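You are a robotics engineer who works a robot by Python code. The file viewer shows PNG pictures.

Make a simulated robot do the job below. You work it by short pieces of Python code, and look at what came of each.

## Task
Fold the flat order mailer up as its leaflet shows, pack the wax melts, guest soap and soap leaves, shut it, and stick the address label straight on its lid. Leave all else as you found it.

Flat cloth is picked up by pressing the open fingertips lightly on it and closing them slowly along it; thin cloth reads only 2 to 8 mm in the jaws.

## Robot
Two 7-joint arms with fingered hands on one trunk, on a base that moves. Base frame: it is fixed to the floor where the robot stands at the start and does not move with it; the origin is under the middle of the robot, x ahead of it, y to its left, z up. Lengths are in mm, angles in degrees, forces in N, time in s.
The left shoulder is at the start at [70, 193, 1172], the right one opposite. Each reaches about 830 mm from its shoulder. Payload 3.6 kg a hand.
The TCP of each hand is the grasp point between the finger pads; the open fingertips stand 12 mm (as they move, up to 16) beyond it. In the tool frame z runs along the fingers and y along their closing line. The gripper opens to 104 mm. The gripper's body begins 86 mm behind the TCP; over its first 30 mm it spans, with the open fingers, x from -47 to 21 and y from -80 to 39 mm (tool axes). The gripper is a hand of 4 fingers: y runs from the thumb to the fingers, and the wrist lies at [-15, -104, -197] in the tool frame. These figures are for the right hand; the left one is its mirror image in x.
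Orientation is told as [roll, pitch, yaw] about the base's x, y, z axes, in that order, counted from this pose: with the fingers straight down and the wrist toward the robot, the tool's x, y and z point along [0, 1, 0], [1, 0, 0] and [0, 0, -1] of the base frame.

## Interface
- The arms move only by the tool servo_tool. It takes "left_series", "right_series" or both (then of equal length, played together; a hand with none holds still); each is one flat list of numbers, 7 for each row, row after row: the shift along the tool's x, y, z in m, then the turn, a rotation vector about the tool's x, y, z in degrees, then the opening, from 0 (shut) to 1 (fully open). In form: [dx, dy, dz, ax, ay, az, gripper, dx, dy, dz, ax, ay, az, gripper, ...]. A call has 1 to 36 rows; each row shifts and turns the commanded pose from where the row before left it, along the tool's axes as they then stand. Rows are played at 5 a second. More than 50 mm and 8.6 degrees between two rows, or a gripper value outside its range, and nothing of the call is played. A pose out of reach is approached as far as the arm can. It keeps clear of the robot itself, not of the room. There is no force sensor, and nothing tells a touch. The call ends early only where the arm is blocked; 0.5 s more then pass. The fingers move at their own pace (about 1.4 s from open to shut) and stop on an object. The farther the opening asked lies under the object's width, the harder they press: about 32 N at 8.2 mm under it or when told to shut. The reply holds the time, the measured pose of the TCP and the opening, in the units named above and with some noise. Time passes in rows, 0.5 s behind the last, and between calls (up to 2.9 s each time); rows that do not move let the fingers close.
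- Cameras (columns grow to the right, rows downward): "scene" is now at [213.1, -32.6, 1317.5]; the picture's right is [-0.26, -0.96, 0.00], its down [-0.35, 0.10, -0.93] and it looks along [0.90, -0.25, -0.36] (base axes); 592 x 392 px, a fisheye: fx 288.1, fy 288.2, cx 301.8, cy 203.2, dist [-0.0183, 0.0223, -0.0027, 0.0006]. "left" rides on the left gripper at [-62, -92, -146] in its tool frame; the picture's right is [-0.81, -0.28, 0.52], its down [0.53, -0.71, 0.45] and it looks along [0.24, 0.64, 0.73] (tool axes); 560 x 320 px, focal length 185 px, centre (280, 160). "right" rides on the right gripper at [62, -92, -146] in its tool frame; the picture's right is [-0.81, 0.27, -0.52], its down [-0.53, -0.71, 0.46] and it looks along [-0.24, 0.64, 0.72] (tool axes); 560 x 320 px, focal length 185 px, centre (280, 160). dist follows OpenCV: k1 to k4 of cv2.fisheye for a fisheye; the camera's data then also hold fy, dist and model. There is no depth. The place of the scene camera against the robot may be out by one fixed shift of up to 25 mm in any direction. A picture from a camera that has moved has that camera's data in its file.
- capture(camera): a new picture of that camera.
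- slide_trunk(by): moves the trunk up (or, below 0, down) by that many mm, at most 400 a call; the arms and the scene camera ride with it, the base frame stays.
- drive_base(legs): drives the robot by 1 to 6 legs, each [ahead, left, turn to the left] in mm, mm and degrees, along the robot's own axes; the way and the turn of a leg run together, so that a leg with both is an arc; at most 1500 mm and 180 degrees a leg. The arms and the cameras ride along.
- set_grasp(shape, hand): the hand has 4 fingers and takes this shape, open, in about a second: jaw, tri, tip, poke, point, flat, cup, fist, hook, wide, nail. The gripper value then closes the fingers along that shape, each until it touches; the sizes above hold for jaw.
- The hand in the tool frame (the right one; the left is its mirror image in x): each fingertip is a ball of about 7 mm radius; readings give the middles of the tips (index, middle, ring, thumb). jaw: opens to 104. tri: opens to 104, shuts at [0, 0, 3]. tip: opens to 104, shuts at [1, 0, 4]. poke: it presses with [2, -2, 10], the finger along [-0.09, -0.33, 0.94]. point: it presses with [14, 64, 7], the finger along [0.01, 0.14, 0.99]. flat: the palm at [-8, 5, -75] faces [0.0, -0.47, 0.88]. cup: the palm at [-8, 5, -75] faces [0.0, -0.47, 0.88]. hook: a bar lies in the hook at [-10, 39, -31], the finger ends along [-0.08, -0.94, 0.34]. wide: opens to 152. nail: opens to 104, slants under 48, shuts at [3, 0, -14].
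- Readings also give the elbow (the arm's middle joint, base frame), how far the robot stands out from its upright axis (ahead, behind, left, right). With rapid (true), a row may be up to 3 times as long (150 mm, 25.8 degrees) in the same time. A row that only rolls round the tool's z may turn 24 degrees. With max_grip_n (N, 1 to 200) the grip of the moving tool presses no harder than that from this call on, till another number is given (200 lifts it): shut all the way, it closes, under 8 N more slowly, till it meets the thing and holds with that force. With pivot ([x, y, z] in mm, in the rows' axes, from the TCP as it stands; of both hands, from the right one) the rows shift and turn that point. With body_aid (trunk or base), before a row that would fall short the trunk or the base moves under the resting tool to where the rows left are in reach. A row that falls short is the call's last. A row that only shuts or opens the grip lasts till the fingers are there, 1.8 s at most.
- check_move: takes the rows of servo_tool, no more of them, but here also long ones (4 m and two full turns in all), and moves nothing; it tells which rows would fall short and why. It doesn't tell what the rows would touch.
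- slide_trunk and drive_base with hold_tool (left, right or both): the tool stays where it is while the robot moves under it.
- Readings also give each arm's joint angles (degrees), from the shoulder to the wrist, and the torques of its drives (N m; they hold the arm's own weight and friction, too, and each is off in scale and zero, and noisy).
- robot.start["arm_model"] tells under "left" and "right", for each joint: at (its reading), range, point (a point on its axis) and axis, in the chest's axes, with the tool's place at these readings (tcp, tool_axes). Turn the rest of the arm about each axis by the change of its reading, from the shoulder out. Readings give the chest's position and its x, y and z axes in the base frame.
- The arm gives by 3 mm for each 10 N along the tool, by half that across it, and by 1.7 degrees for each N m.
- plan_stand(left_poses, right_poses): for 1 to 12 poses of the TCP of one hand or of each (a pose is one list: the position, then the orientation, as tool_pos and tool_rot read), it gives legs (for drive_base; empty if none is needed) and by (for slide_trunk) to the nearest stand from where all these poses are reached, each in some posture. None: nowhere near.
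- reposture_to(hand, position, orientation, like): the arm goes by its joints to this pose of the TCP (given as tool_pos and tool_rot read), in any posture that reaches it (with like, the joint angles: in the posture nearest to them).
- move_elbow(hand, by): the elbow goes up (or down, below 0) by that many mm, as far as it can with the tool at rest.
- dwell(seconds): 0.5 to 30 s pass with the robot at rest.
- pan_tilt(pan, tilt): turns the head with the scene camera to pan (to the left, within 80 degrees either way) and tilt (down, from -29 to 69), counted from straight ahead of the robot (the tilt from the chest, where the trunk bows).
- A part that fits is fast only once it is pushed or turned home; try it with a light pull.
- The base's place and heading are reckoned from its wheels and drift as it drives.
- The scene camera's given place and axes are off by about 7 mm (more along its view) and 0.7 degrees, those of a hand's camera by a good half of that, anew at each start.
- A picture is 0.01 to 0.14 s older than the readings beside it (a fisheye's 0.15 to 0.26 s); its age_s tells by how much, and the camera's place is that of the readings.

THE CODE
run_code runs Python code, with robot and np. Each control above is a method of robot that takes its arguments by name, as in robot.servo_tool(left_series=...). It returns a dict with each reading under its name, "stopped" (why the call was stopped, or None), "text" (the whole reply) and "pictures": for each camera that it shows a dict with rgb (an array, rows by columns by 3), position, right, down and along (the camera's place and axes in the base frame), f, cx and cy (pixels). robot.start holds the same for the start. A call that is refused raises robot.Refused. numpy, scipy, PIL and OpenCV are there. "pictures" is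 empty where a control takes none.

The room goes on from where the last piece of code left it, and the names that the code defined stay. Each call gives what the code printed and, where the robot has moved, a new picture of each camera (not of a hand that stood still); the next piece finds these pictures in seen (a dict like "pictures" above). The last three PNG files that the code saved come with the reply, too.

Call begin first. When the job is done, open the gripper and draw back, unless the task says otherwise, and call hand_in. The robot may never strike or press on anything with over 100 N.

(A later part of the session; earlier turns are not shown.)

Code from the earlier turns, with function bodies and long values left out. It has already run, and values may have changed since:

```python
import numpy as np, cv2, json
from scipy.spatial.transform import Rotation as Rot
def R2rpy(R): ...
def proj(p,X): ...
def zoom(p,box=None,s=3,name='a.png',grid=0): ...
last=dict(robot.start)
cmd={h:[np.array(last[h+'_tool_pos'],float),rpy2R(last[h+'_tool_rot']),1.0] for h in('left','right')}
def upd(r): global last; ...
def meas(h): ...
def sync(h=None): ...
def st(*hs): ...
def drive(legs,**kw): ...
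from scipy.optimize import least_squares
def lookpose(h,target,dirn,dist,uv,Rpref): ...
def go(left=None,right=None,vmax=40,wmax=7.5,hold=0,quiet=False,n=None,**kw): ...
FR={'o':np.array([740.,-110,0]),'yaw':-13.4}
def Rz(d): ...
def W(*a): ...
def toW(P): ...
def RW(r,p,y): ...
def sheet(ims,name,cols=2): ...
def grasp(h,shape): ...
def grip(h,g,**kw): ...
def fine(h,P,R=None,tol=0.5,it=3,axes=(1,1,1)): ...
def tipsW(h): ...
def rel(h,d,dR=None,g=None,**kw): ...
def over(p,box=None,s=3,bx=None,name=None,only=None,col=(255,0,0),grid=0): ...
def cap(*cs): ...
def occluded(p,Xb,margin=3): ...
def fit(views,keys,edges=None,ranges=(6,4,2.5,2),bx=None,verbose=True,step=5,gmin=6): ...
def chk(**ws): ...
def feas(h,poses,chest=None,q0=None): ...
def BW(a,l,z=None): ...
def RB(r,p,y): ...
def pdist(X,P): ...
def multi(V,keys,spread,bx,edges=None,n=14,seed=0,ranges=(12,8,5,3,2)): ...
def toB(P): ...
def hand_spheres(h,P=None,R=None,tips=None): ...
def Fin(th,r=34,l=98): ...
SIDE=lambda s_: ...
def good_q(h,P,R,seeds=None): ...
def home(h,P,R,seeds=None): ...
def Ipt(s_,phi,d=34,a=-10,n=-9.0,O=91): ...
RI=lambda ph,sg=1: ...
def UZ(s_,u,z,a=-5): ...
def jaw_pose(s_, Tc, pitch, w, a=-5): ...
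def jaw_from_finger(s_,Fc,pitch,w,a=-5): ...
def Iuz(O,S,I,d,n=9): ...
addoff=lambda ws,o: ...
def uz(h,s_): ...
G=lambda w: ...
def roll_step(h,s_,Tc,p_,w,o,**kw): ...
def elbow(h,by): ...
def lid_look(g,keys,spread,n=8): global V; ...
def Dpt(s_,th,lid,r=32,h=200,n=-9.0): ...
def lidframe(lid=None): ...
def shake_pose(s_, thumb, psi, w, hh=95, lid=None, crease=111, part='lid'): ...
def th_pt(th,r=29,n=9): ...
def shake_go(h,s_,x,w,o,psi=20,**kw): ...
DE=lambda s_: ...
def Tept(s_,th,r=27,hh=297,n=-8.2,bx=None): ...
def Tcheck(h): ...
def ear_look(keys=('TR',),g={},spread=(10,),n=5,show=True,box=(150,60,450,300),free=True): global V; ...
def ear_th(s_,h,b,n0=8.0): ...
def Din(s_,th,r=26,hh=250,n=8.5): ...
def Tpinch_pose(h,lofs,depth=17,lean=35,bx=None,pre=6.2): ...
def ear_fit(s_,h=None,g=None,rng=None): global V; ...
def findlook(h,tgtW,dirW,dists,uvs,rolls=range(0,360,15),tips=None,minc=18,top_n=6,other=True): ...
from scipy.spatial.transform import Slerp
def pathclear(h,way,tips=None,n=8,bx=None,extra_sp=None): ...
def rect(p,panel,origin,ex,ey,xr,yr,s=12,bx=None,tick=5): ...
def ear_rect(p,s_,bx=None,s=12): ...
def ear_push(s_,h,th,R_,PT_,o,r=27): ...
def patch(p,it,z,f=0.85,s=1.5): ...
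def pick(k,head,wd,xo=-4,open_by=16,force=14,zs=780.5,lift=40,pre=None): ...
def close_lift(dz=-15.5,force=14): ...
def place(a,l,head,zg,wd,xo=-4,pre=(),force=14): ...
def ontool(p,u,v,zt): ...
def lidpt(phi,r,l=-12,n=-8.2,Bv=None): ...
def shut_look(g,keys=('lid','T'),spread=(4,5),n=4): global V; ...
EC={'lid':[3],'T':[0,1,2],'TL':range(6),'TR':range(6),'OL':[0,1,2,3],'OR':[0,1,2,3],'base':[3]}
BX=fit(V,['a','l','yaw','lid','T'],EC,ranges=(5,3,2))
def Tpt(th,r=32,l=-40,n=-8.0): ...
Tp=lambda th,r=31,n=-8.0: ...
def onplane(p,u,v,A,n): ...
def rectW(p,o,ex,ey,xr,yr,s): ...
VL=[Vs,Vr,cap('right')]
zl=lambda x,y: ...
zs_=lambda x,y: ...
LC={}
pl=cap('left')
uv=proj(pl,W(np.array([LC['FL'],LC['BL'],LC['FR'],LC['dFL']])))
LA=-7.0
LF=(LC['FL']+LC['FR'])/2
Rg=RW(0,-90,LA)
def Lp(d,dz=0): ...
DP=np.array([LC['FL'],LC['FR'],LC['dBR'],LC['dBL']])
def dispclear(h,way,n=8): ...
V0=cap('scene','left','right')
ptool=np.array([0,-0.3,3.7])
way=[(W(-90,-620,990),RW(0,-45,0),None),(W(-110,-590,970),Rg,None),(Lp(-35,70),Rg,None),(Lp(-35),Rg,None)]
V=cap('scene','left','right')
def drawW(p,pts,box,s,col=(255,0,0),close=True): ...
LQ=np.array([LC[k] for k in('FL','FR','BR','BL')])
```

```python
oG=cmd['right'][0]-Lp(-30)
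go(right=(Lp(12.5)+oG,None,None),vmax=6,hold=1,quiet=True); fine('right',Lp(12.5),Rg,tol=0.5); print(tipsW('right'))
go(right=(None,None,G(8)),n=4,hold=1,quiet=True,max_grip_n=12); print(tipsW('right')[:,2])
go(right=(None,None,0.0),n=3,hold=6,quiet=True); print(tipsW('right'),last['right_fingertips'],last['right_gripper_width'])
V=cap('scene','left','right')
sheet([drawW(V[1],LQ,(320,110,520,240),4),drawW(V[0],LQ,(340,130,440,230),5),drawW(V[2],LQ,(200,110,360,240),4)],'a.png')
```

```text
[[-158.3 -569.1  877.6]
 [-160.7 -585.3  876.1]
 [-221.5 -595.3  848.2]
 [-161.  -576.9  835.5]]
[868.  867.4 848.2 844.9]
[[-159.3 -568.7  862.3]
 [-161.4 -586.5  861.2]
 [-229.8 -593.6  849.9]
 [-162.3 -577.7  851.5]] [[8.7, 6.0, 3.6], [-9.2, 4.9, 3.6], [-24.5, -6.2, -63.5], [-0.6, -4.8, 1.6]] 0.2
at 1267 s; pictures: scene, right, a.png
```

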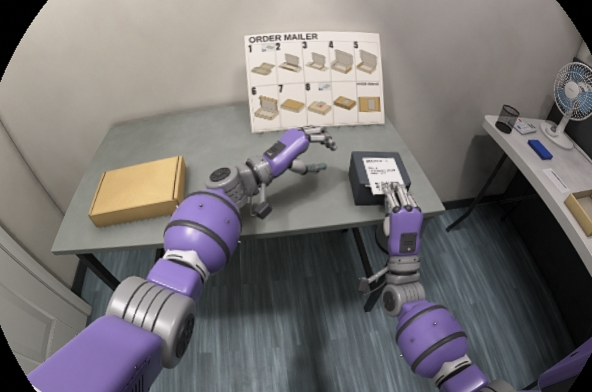

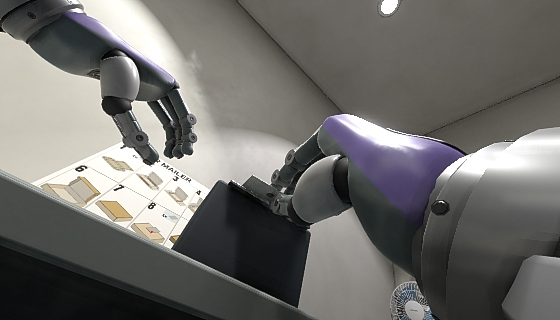

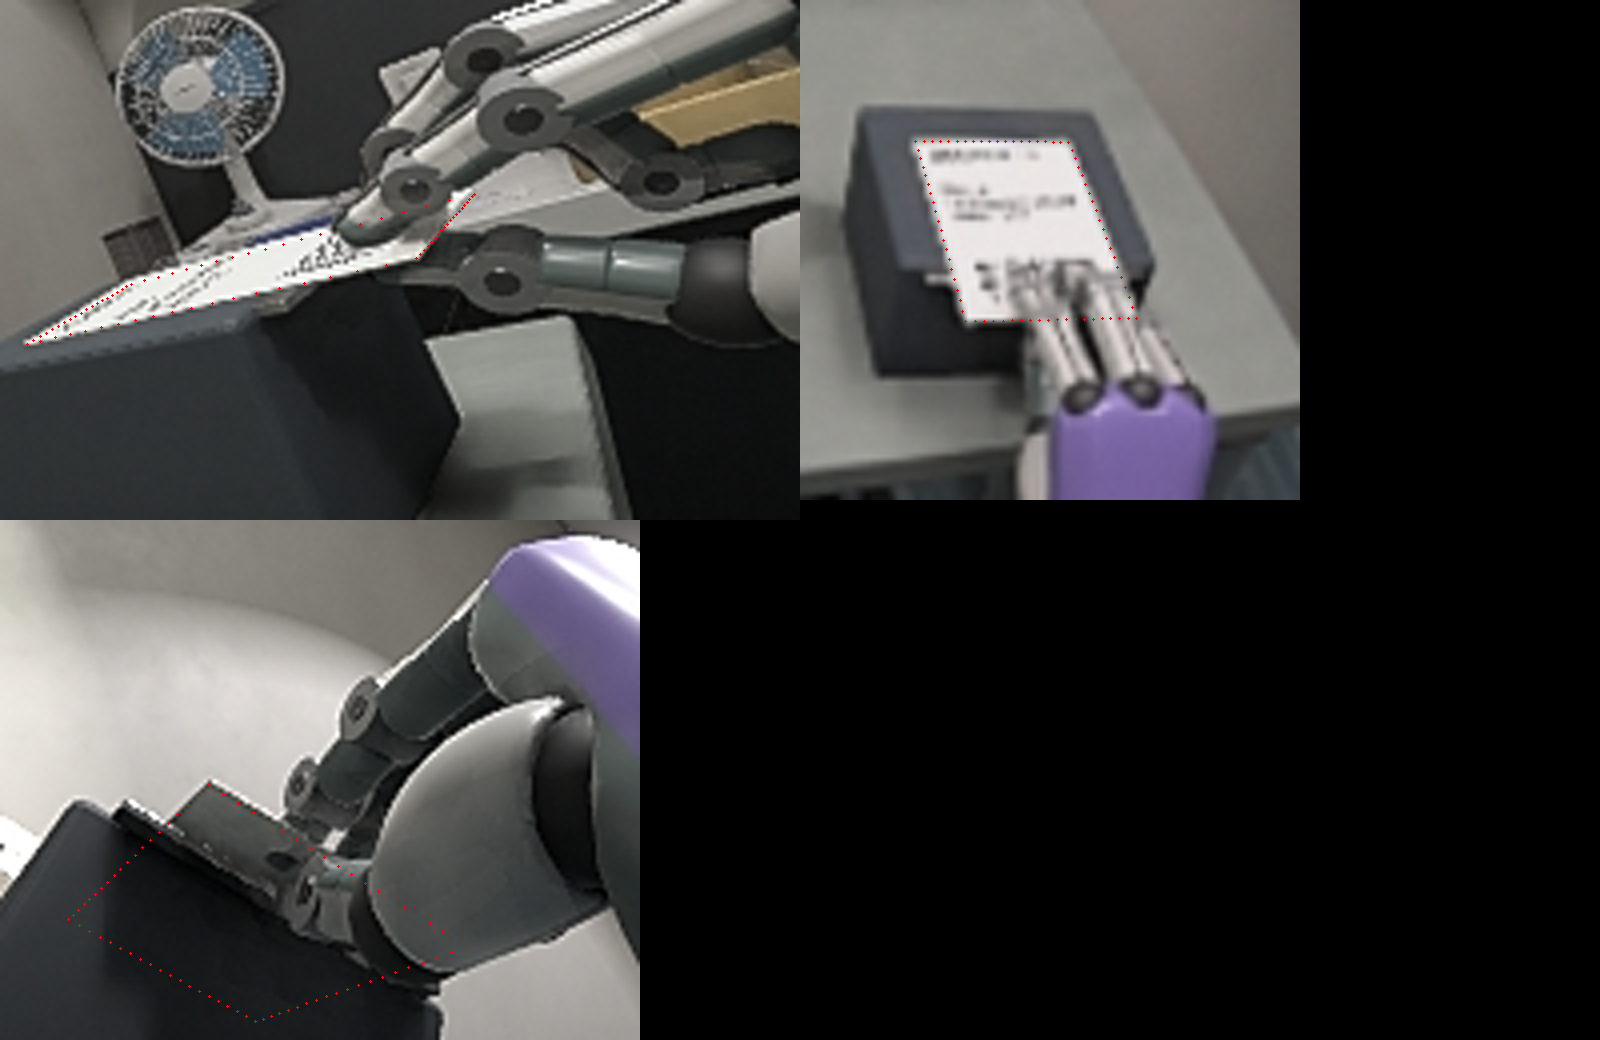

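```python
rel('right',Rz(LA)@np.array([-10,0,1.5]),vmax=1.5,hold=2); st('right'); print(last['right_fingertips'])
V=cap('scene','left','right')
DQ=np.array([LC['dFL'],LC['dBL'],LC['dBR']])
sheet([drawW(V[1],LQ,(320,110,520,240),4),drawW(V[0],LQ,(340,130,440,230),5),drawW(V[2],LQ,(200,110,360,240),4),drawW(V[0],DQ,(340,130,440,230),5,close=False)],'a.png')
```

```text
right [ 444.8 -619.5  858.5] [169.9 -89.8 170.8] err [0.3 0.9 0. ] 0.1 w 0.2 q [24, 13, -9, 79, 26, 56, -16]
[[8.7, 6.0, 3.6], [-9.2, 4.9, 3.6], [-25.0, -4.0, -66.0], [-0.6, -4.8, 1.6]]
at 1269 s; pictures: scene, right, a.png
```

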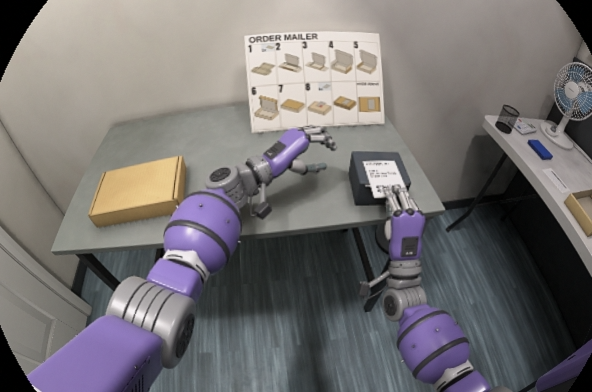

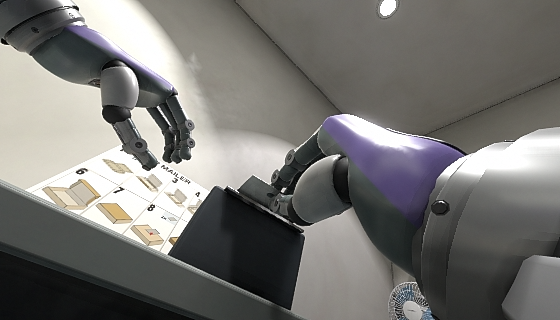

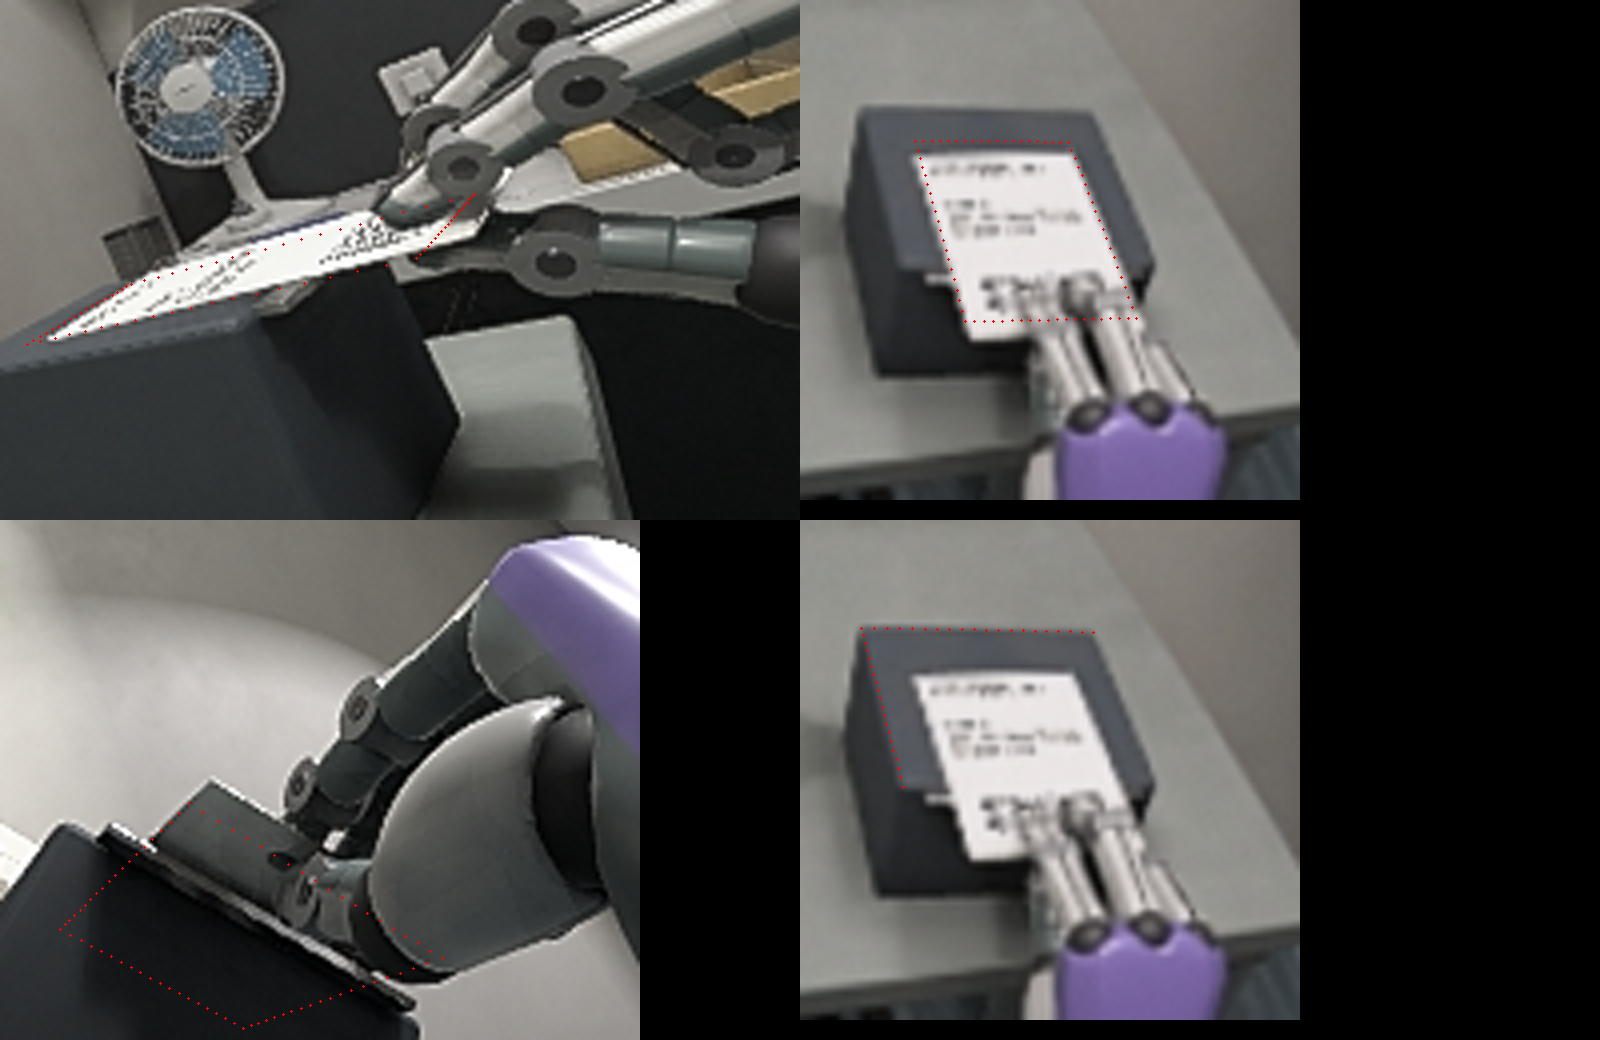

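```python
rel('right',Rz(LA)@np.array([-20,0,10]),vmax=2.5,hold=3); st('right'); print(last['right_fingertips'])
V=cap('scene','left','right')
sheet([zoom(V[1],(320,90,560,240),4,None),drawW(V[0],DQ,(340,130,440,230),5,close=False),zoom(V[2],(180,130,360,280),4,None)],'a.png')
```

```text
right [ 425.8 -612.1  869.3] [173.9 -89.7 166.9] err [0.1 1.7 0.8] 0.1 w 0.2 q [19, 13, -8, 85, 26, 54, -17]
[[8.7, 6.0, 3.6], [-8.8, 6.8, 3.1], [-25.0, -4.0, -66.0], [-0.6, -4.8, 1.6]]
at 1272 s; pictures: scene, right, a.png
```

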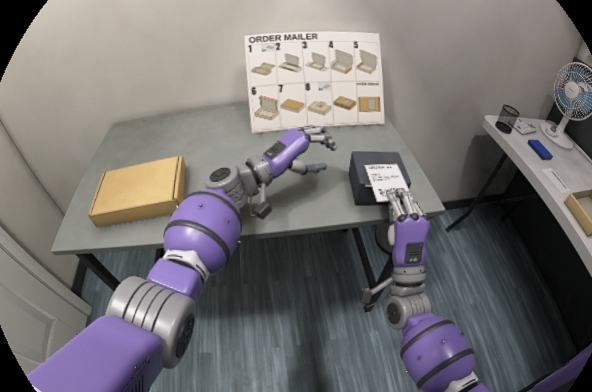

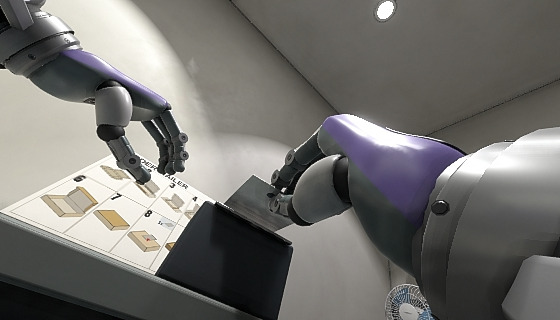

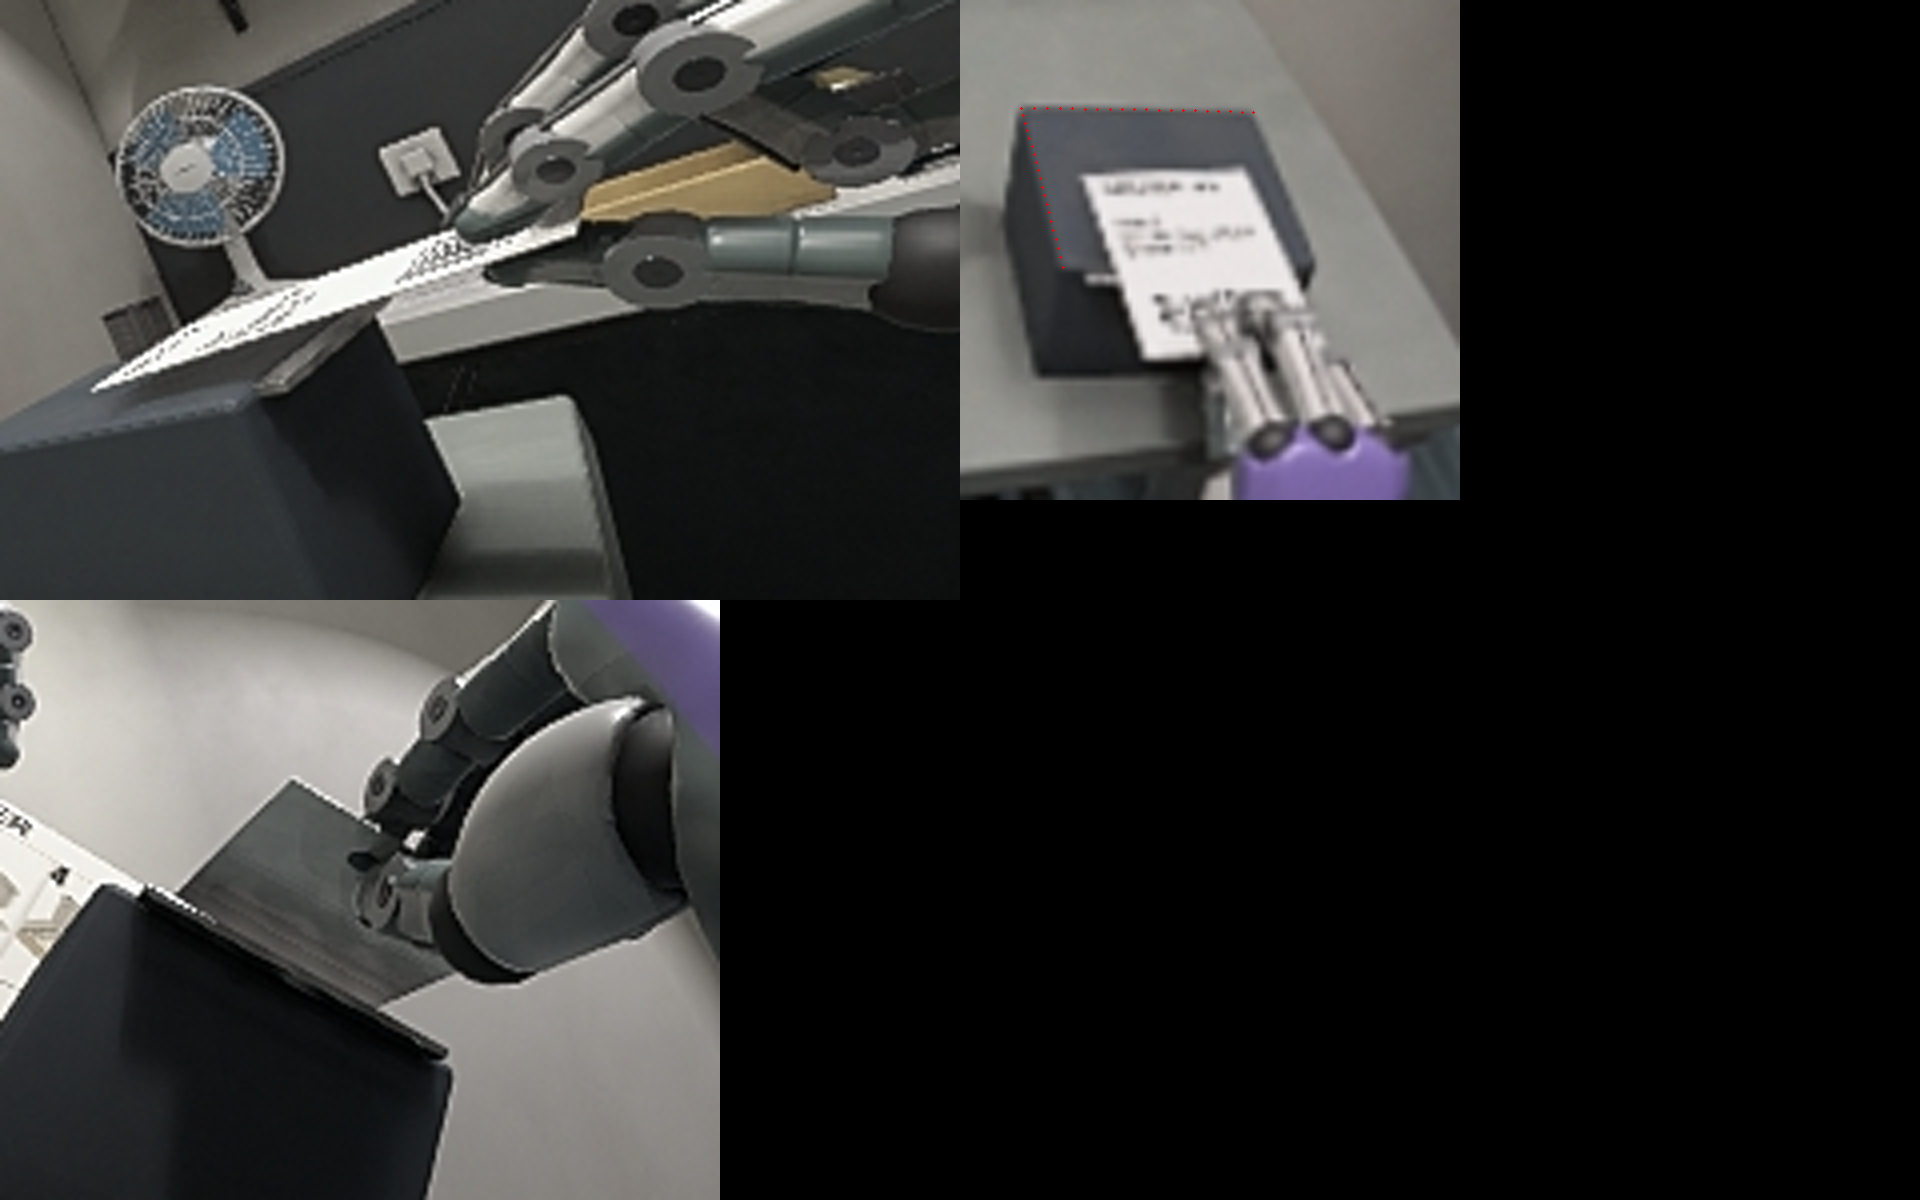

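```python
rel('right',(0,0,20),vmax=3,hold=3); V=cap('scene','left','right'); i1=zoom(V[1],(320,60,560,240),3,None)
rel('right',(0,0,25),vmax=3,hold=4); V=cap('scene','left','right'); i2=zoom(V[1],(320,40,560,220),3,None); print(last['right_fingertips'])
sheet([i1,i2,zoom(V[0],(340,120,440,220),5,None),zoom(V[2],(170,150,370,310),3.4,None)],'a.png')
```

```text
[[10.2, 4.5, 3.3], [-9.8, 5.1, 3.4], [-25.0, -4.0, -66.0], [0.3, -5.5, 3.1]]
at 1277 s; pictures: scene, right, a.png
```

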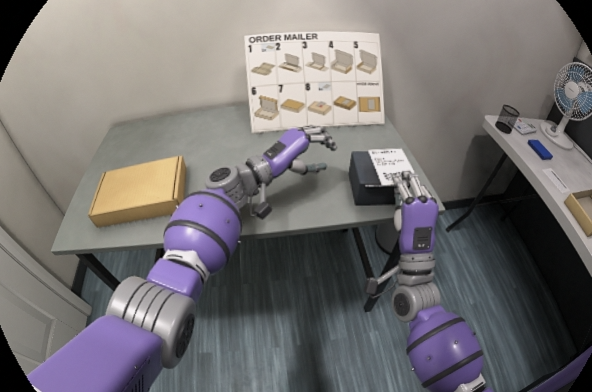

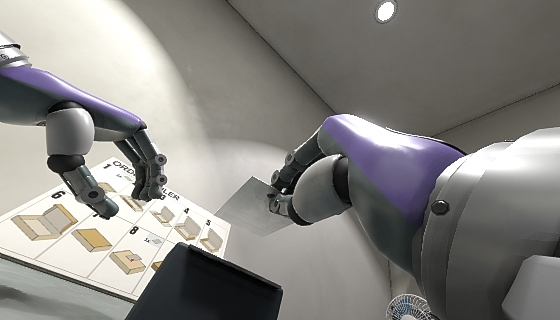

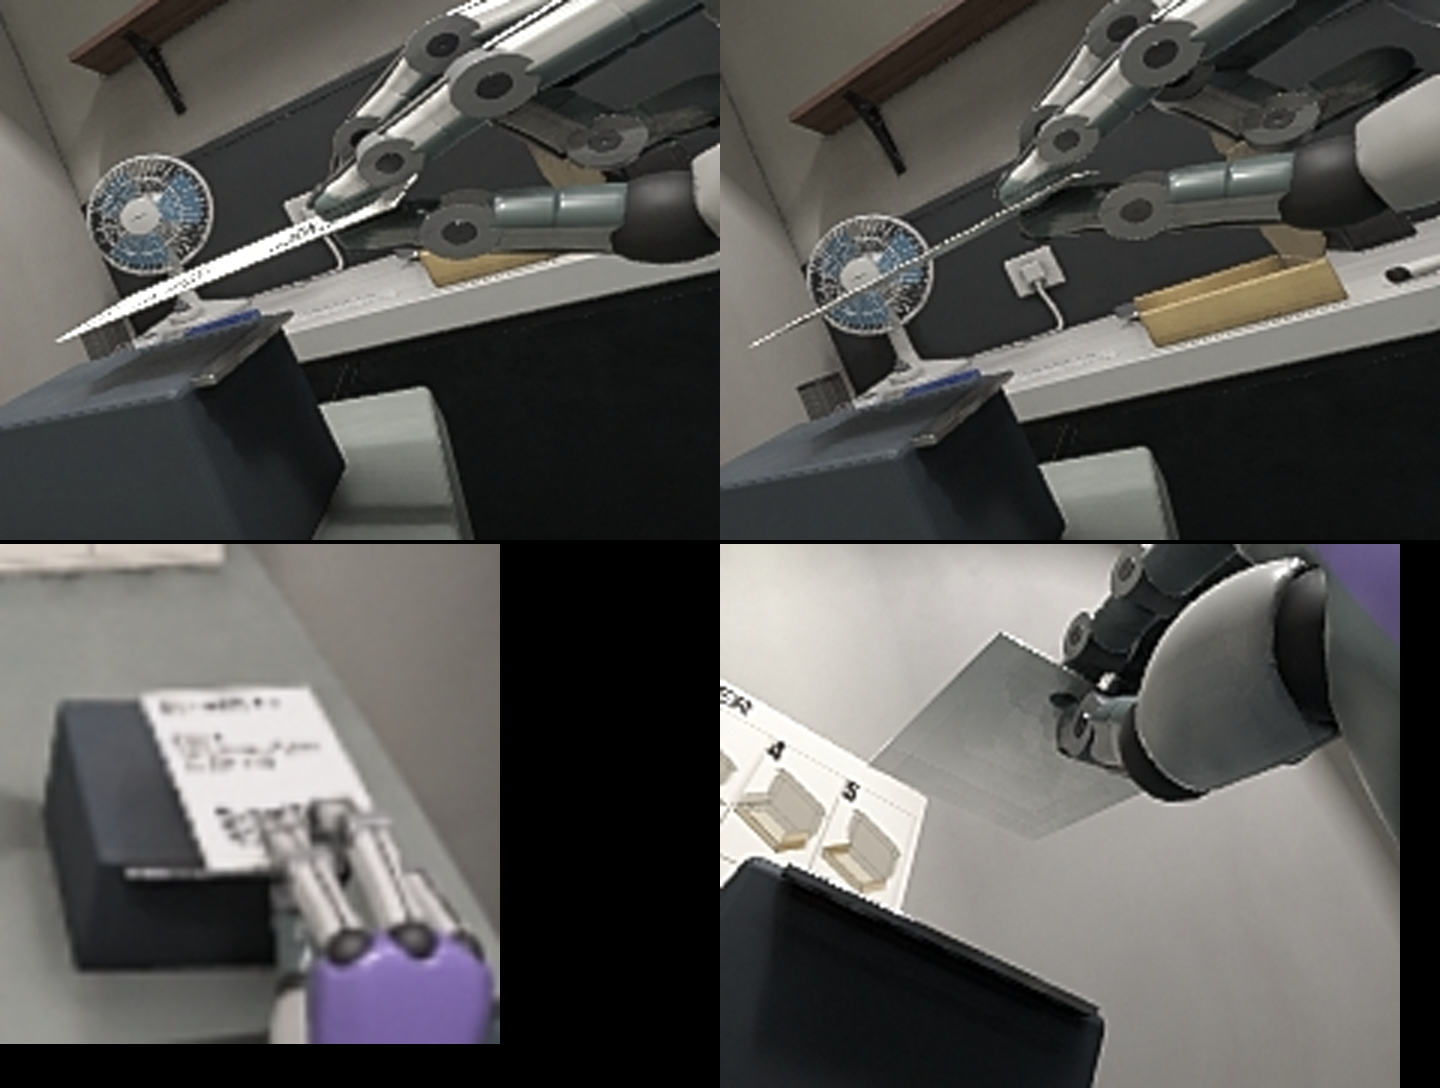

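```python
rel('right',(0,0,25),vmax=8)
way=[(W(-90,-380,960),RW(-10,-40,-50),None),(W(-120,-150,1000),RW(0,-15,-35),None)]
pathclear('left',way); assert chk(left=way); go(left=way,vmax=25,quiet=True)
pb=toW([*last['robot x, y, heading'][:2],0]); print(pb)
drive([[0,95-pb[1],0],[-635-pb[0],0,0]])
upd(robot.pan_tilt(pan=-8,tilt=50)); sync(); st(); print(last['right_fingertips'])
V=cap('scene','left','right'); print(toW([*last['robot x, y, heading'][:2],0]))
b=multi(V,['a','l','yaw'],[6,6,2],BX,EC,n=6); BX.update(b)
over(V[0],(200,100,460,330),3,name='a.png')
```

```text
left box/table/other: [[(99, None), 82, 146], [(99, None), 99, 208]]
every row is in reach
[-717.4 -333.4    0. ]
base [138.0, 123.1, -11.9] [653.0, 260.0, 505.0, 326.0]
left [754.3 171.2 996.2] [  0.1 -15.  -47.3] err [0. 0. 0.] 0.0 w 31.8 q [81, 52, -42, 104, 68, -59, 4]
right [ 594.5 -223.8  939.2] [171.1 -89.7 169.7] err [0. 0. 0.] 0.0 w 0.2 q [16, 13, -4, 102, 28, 40, -21]
[[9.4, 5.1, 4.3], [-9.2, 6.6, 3.5], [-25.0, -4.0, -66.0], [-0.5, -5.9, 1.9]]
[-633.5   84.     0. ]
score 14038
{'a': -22.1, 'l': 1.4, 'yaw': 3.9} n [195, 226, 38] med 0.26
at 1288 s; pictures: scene, right, left, a.png
```

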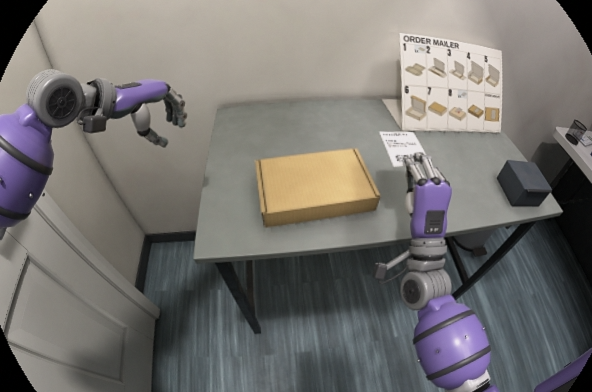

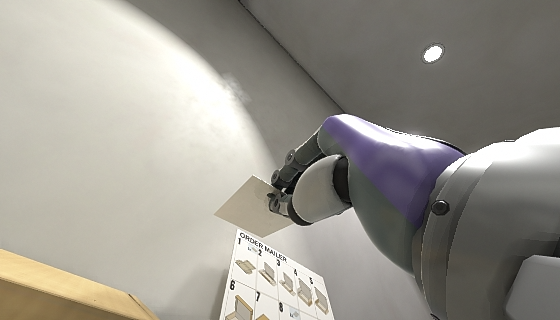

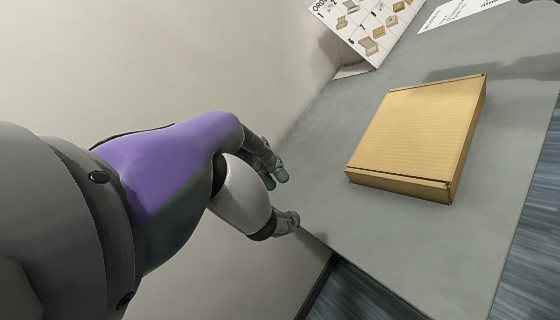

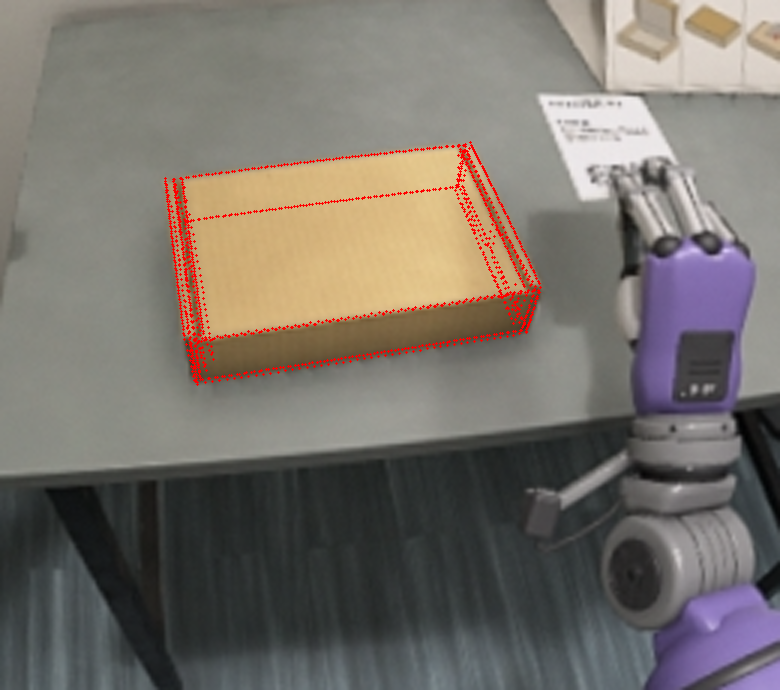

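```python
LL,LWd=114.0,76.0
def labcorners(x):   # x: tool-frame pose of the label (near-edge centre xyz, pitch, yaw, roll) -> corners in tool frame
    Rl=Rot.from_euler('XYZ',[x[3],x[4],x[5]],degrees=True).as_matrix()
    c=np.array([[LWd/2,0,0],[-LWd/2,0,0],[-LWd/2,0,LL],[LWd/2,0,LL]])   # FL,FR,BR,BL
    return c@Rl.T+x[:3]
def labW(x,pose=None):
    P,R=meas('right') if pose is None else pose; return toW(labcorners(np.array(x))@R.T+P)
XL=np.array([0,2,-9,9,0,0.])
Rs=RB(0,-80,0)
Pab=W(BW(-42,-19.5,905))
way=[(W(-95,-80,940),RB(0,-86,-3),None),(Pab,Rs,None)]
pathclear('right',way); assert chk(right=way); go(right=way,vmax=12,wmax=3,hold=2); print(toB(labW(XL)))
Pl,Rl_=lookpose('left',W(BW(0,-10,860)),Rz(FR['yaw']+BX['yaw'])@np.array([0.1,-0.55,-1]),230,(420,150),RB(0,-10,-50))
print(toB(toW(Pl)),R2rpy(Rl_),feas('left',[(Pl,Rl_)])); wl=[(Pl+np.array([0,0,30.]),Rl_,None),(Pl,Rl_,None)]; pathclear('left',wl); chk(left=wl)
```

```text
right box/table/other: [[(79.0, 'T'), 81, 312], [(38.5, 'T'), 51, 257]]
every row is in reach
right [ 674.9 -102.9  905.5] [  0.8 -79.9  -9.1] err [ 1.5 -0.8  0.5] 0.2 w 0.2 q [25, 4, -14, 95, 25, 28, -24]
[[-49.   17.9 126.8]
 [-48.8 -58.1 126.7]
 [ 58.9 -57.7  89.4]
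 [ 58.7  18.3  89.5]]
[100.3  70.5 142.2] [  4.9  -2.9 -58.6] [(0.0, [100, 7, -57, 48, 61, -59, -17])]
left box/table/other: [[(99, None), 99, 147], [(83.2, 'B'), 99, 141]]
every row is in reach
at 1291 s; pictures: scene, right
```

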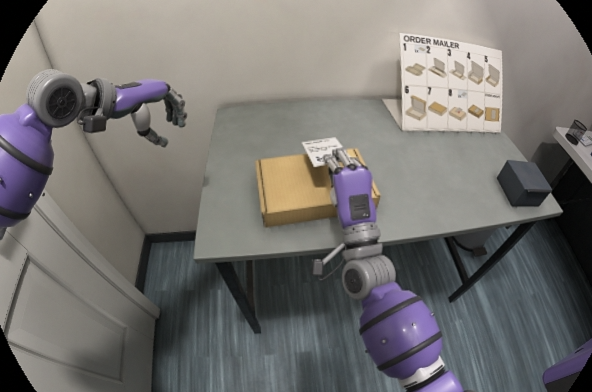

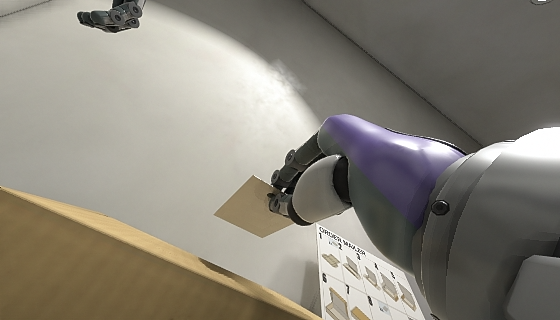

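```python
go(left=wl,vmax=22,hold=3,quiet=True)
V=cap('scene','left','right')
Q=labW(XL)
sheet([drawW(V[1],Q,(310,50,530,270),4),drawW(V[2],Q,(200,160,320,250),6),drawW(V[0],Q,(290,125,360,185),10)],'a.png')
```

```text
at 1295 s; pictures: scene, left, a.png
```

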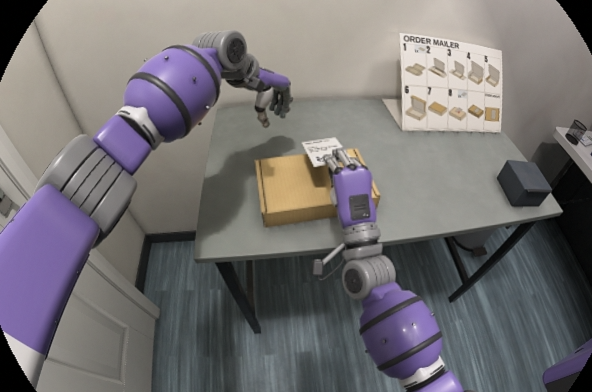

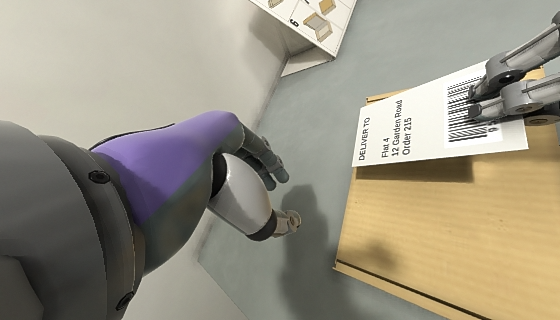

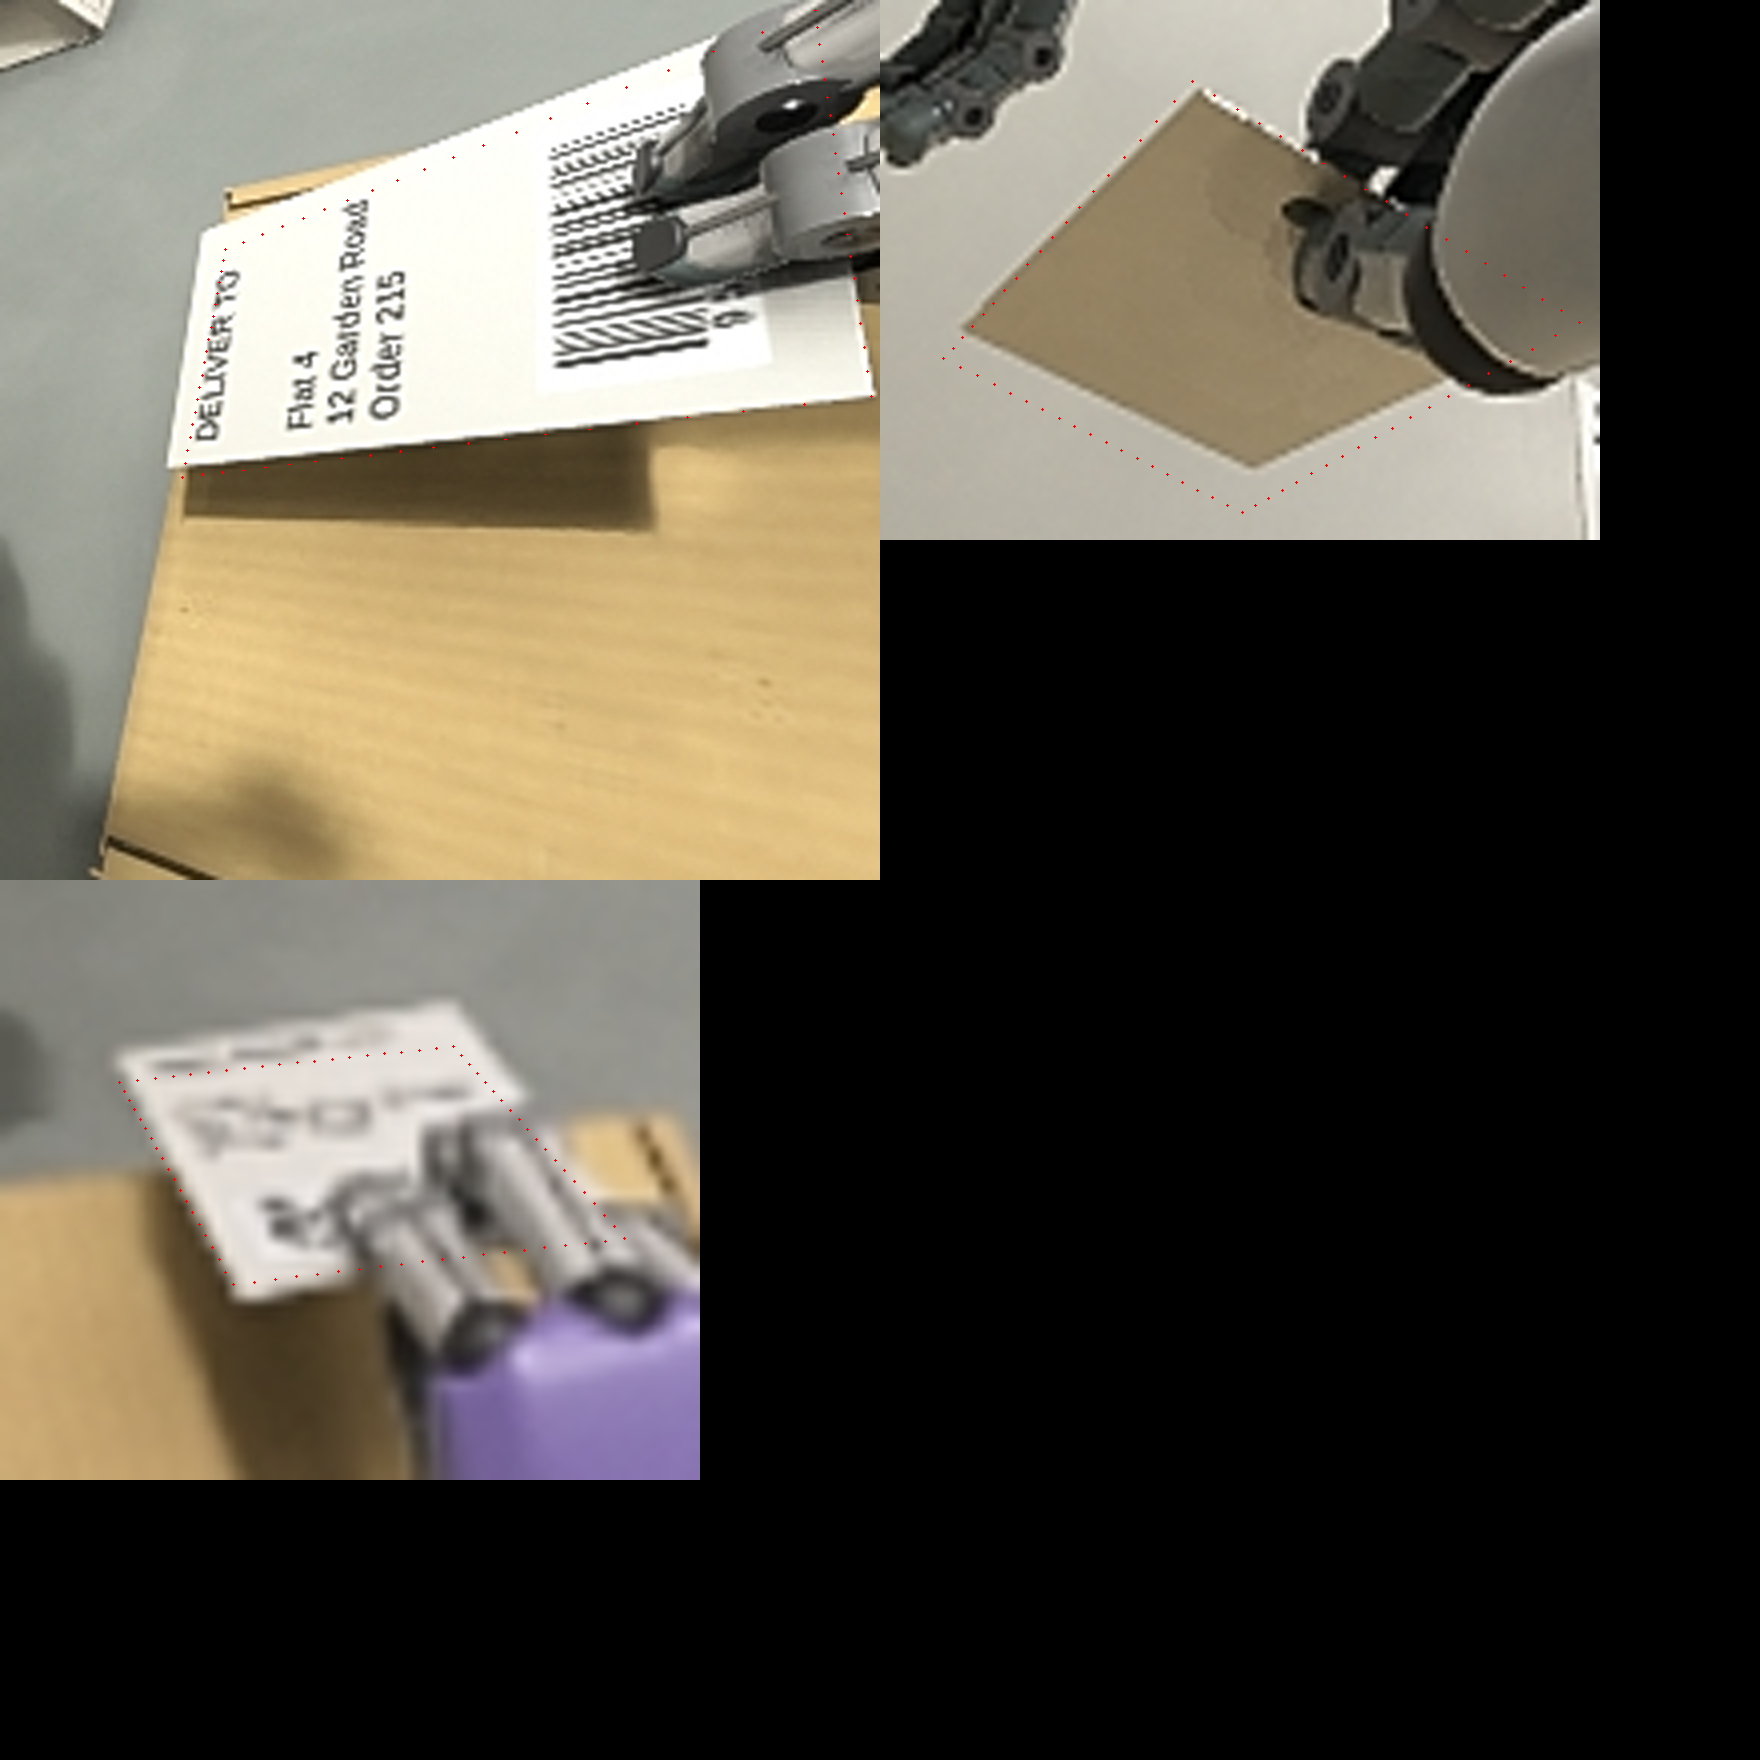

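```python
def zc(box,s,x,y): return np.array([box[0]+x/s-.5,box[1]+y/s-.5])
obs=[(V[1],0,zc((310,50),4,873,397)),(V[1],3,zc((310,50),4,167,467)),(V[1],2,zc((310,50),4,203,232)),
     (V[2],0,zc((200,160),6,320,88)),(V[2],3,zc((200,160),6,80,327)),(V[2],2,zc((200,160),6,374,469)),
     (V[0],0,zc((290,125),10,238,422)),(V[0],3,zc((290,125),10,114,175)),(V[0],2,zc((290,125),10,455,120))]
def f(x):
    Q=W(labW(x)); return np.concatenate([proj(p,Q[i:i+1])[0]-uv for p,i,uv in obs])
s=least_squares(f,XL); XL=s.x; print(XL,s.fun.round(1)); print(toB(labW(XL)))
def labfit(V,x0,ranges=(4,2.5,2),pose=None,verbose=True):
    x=np.array(x0,float); ts_=np.linspace(0.06,0.94,14)
    def pts(x):
        Q=labW(x,pose); X=np.vstack([Q[i]*(1-ts_[:,None])+Q[(i+1)%4]*ts_[:,None] for i in range(4)]); D=np.vstack([np.tile((Q[(i+1)%4]-Q[i])/100,(len(ts_),1)) for i in range(4)]); return X,D
    for rg in ranges:
        X,D=pts(x); M=[]
        for p in V:
            g=cv2.GaussianBlur(p['rgb'].astype(np.float32),(0,0),0.7)
            uv=proj(p,W(X)); tn=proj(p,W(X+D))-uv; tn/=np.linalg.norm(tn,axis=1)[:,None]+1e-9; nn=np.c_[-tn[:,1],tn[:,0]]
            H,Wd=g.shape[:2]; ok=np.isfinite(uv).all(1)&np.isfinite(nn).all(1); uv=np.nan_to_num(uv); nn=np.nan_to_num(nn)
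            ok&=(uv[:,0]>5)&(uv[:,0]<Wd-5)&(uv[:,1]>5)&(uv[:,1]<H-5)&~occluded(p,W(X))
            ts=np.arange(-rg-.5,rg+.51,0.25); Q=(uv[:,None]+nn[:,None]*ts[None,:,None]).astype(np.float32)
            prof=cv2.remap(g,Q[...,0],Q[...,1],cv2.INTER_LINEAR); gr=np.linalg.norm(prof[:,4:]-prof[:,:-4],axis=2); tc=ts[2:-2]; j=gr.argmax(1)
            ok&=(gr[np.arange(len(j)),j]>10)&(j>0)&(j<len(tc)-1); M.append((p,ok,(uv+nn*tc[j][:,None])[ok],nn[ok]))
        xs=x.copy()
        def f(x_):
            Xb=W(pts(x_)[0]); return np.concatenate([((proj(p,Xb[ok])-t)*n).sum(1) for p,ok,t,n in M if ok.any()]+[(x_-xs)*0.03])
        s=least_squares(f,x,loss='cauchy',f_scale=0.7); x=s.x
    if verbose:
        q=toB(labW(x,pose)); d=(q[3]+q[2]-q[0]-q[1]); e=q[3]-q[2]
        print('label',x.round(1),'n',[int(m[1].sum()) for m in M],'med',round(float(np.median(np.abs(s.fun))),2))
        print('  box coords',q.round(1).tolist(),'yaw',round(np.degrees(np.arctan2(d[1],d[0])),2),'far-edge yaw',round(np.degrees(np.arctan2(-e[0],e[1])),2),'slope',round(np.degrees(np.arcsin(d[2]/np.linalg.norm(d))),1))
    return x
BX=fit(V,['a','l','yaw'],EC,ranges=(3,2))
XL=labfit(V,XL); Q=labW(XL)
sheet([drawW(V[1],Q,(310,50,530,270),3.5),drawW(V[2],Q,(200,160,320,250),6)],'a.png')
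```

```text
[-0.8  2.3 -8.8  4.6  0.5 -2.6] [ 0.3 -0.4 -0.1 -0.   0.  -0.  -0.9  0.5 -0.   0.2 -0.  -0.1 -0.  -1.1  0.3 -0.3 -0.3  0.2]
[[-49.6  16.8 125.5]
 [-47.9 -59.1 128.5]
 [ 62.3 -57.7  99.3]
 [ 60.6  18.2  96.3]]
{'a': -22.0, 'l': 1.5, 'yaw': 3.3} n [145, 67, 86] med 0.31
label [-0.8  2.4 -8.8  4.8  0.5 -2.8] n [39, 46, 39] med 0.22
  box coords [[-49.9, 16.2, 125.5], [-47.3, -59.7, 128.7], [62.8, -57.1, 99.2], [60.1, 18.8, 96.0]] yaw 1.35 far-edge yaw 2.0 slope -15.0
at 1295 s; pictures: a.png
```

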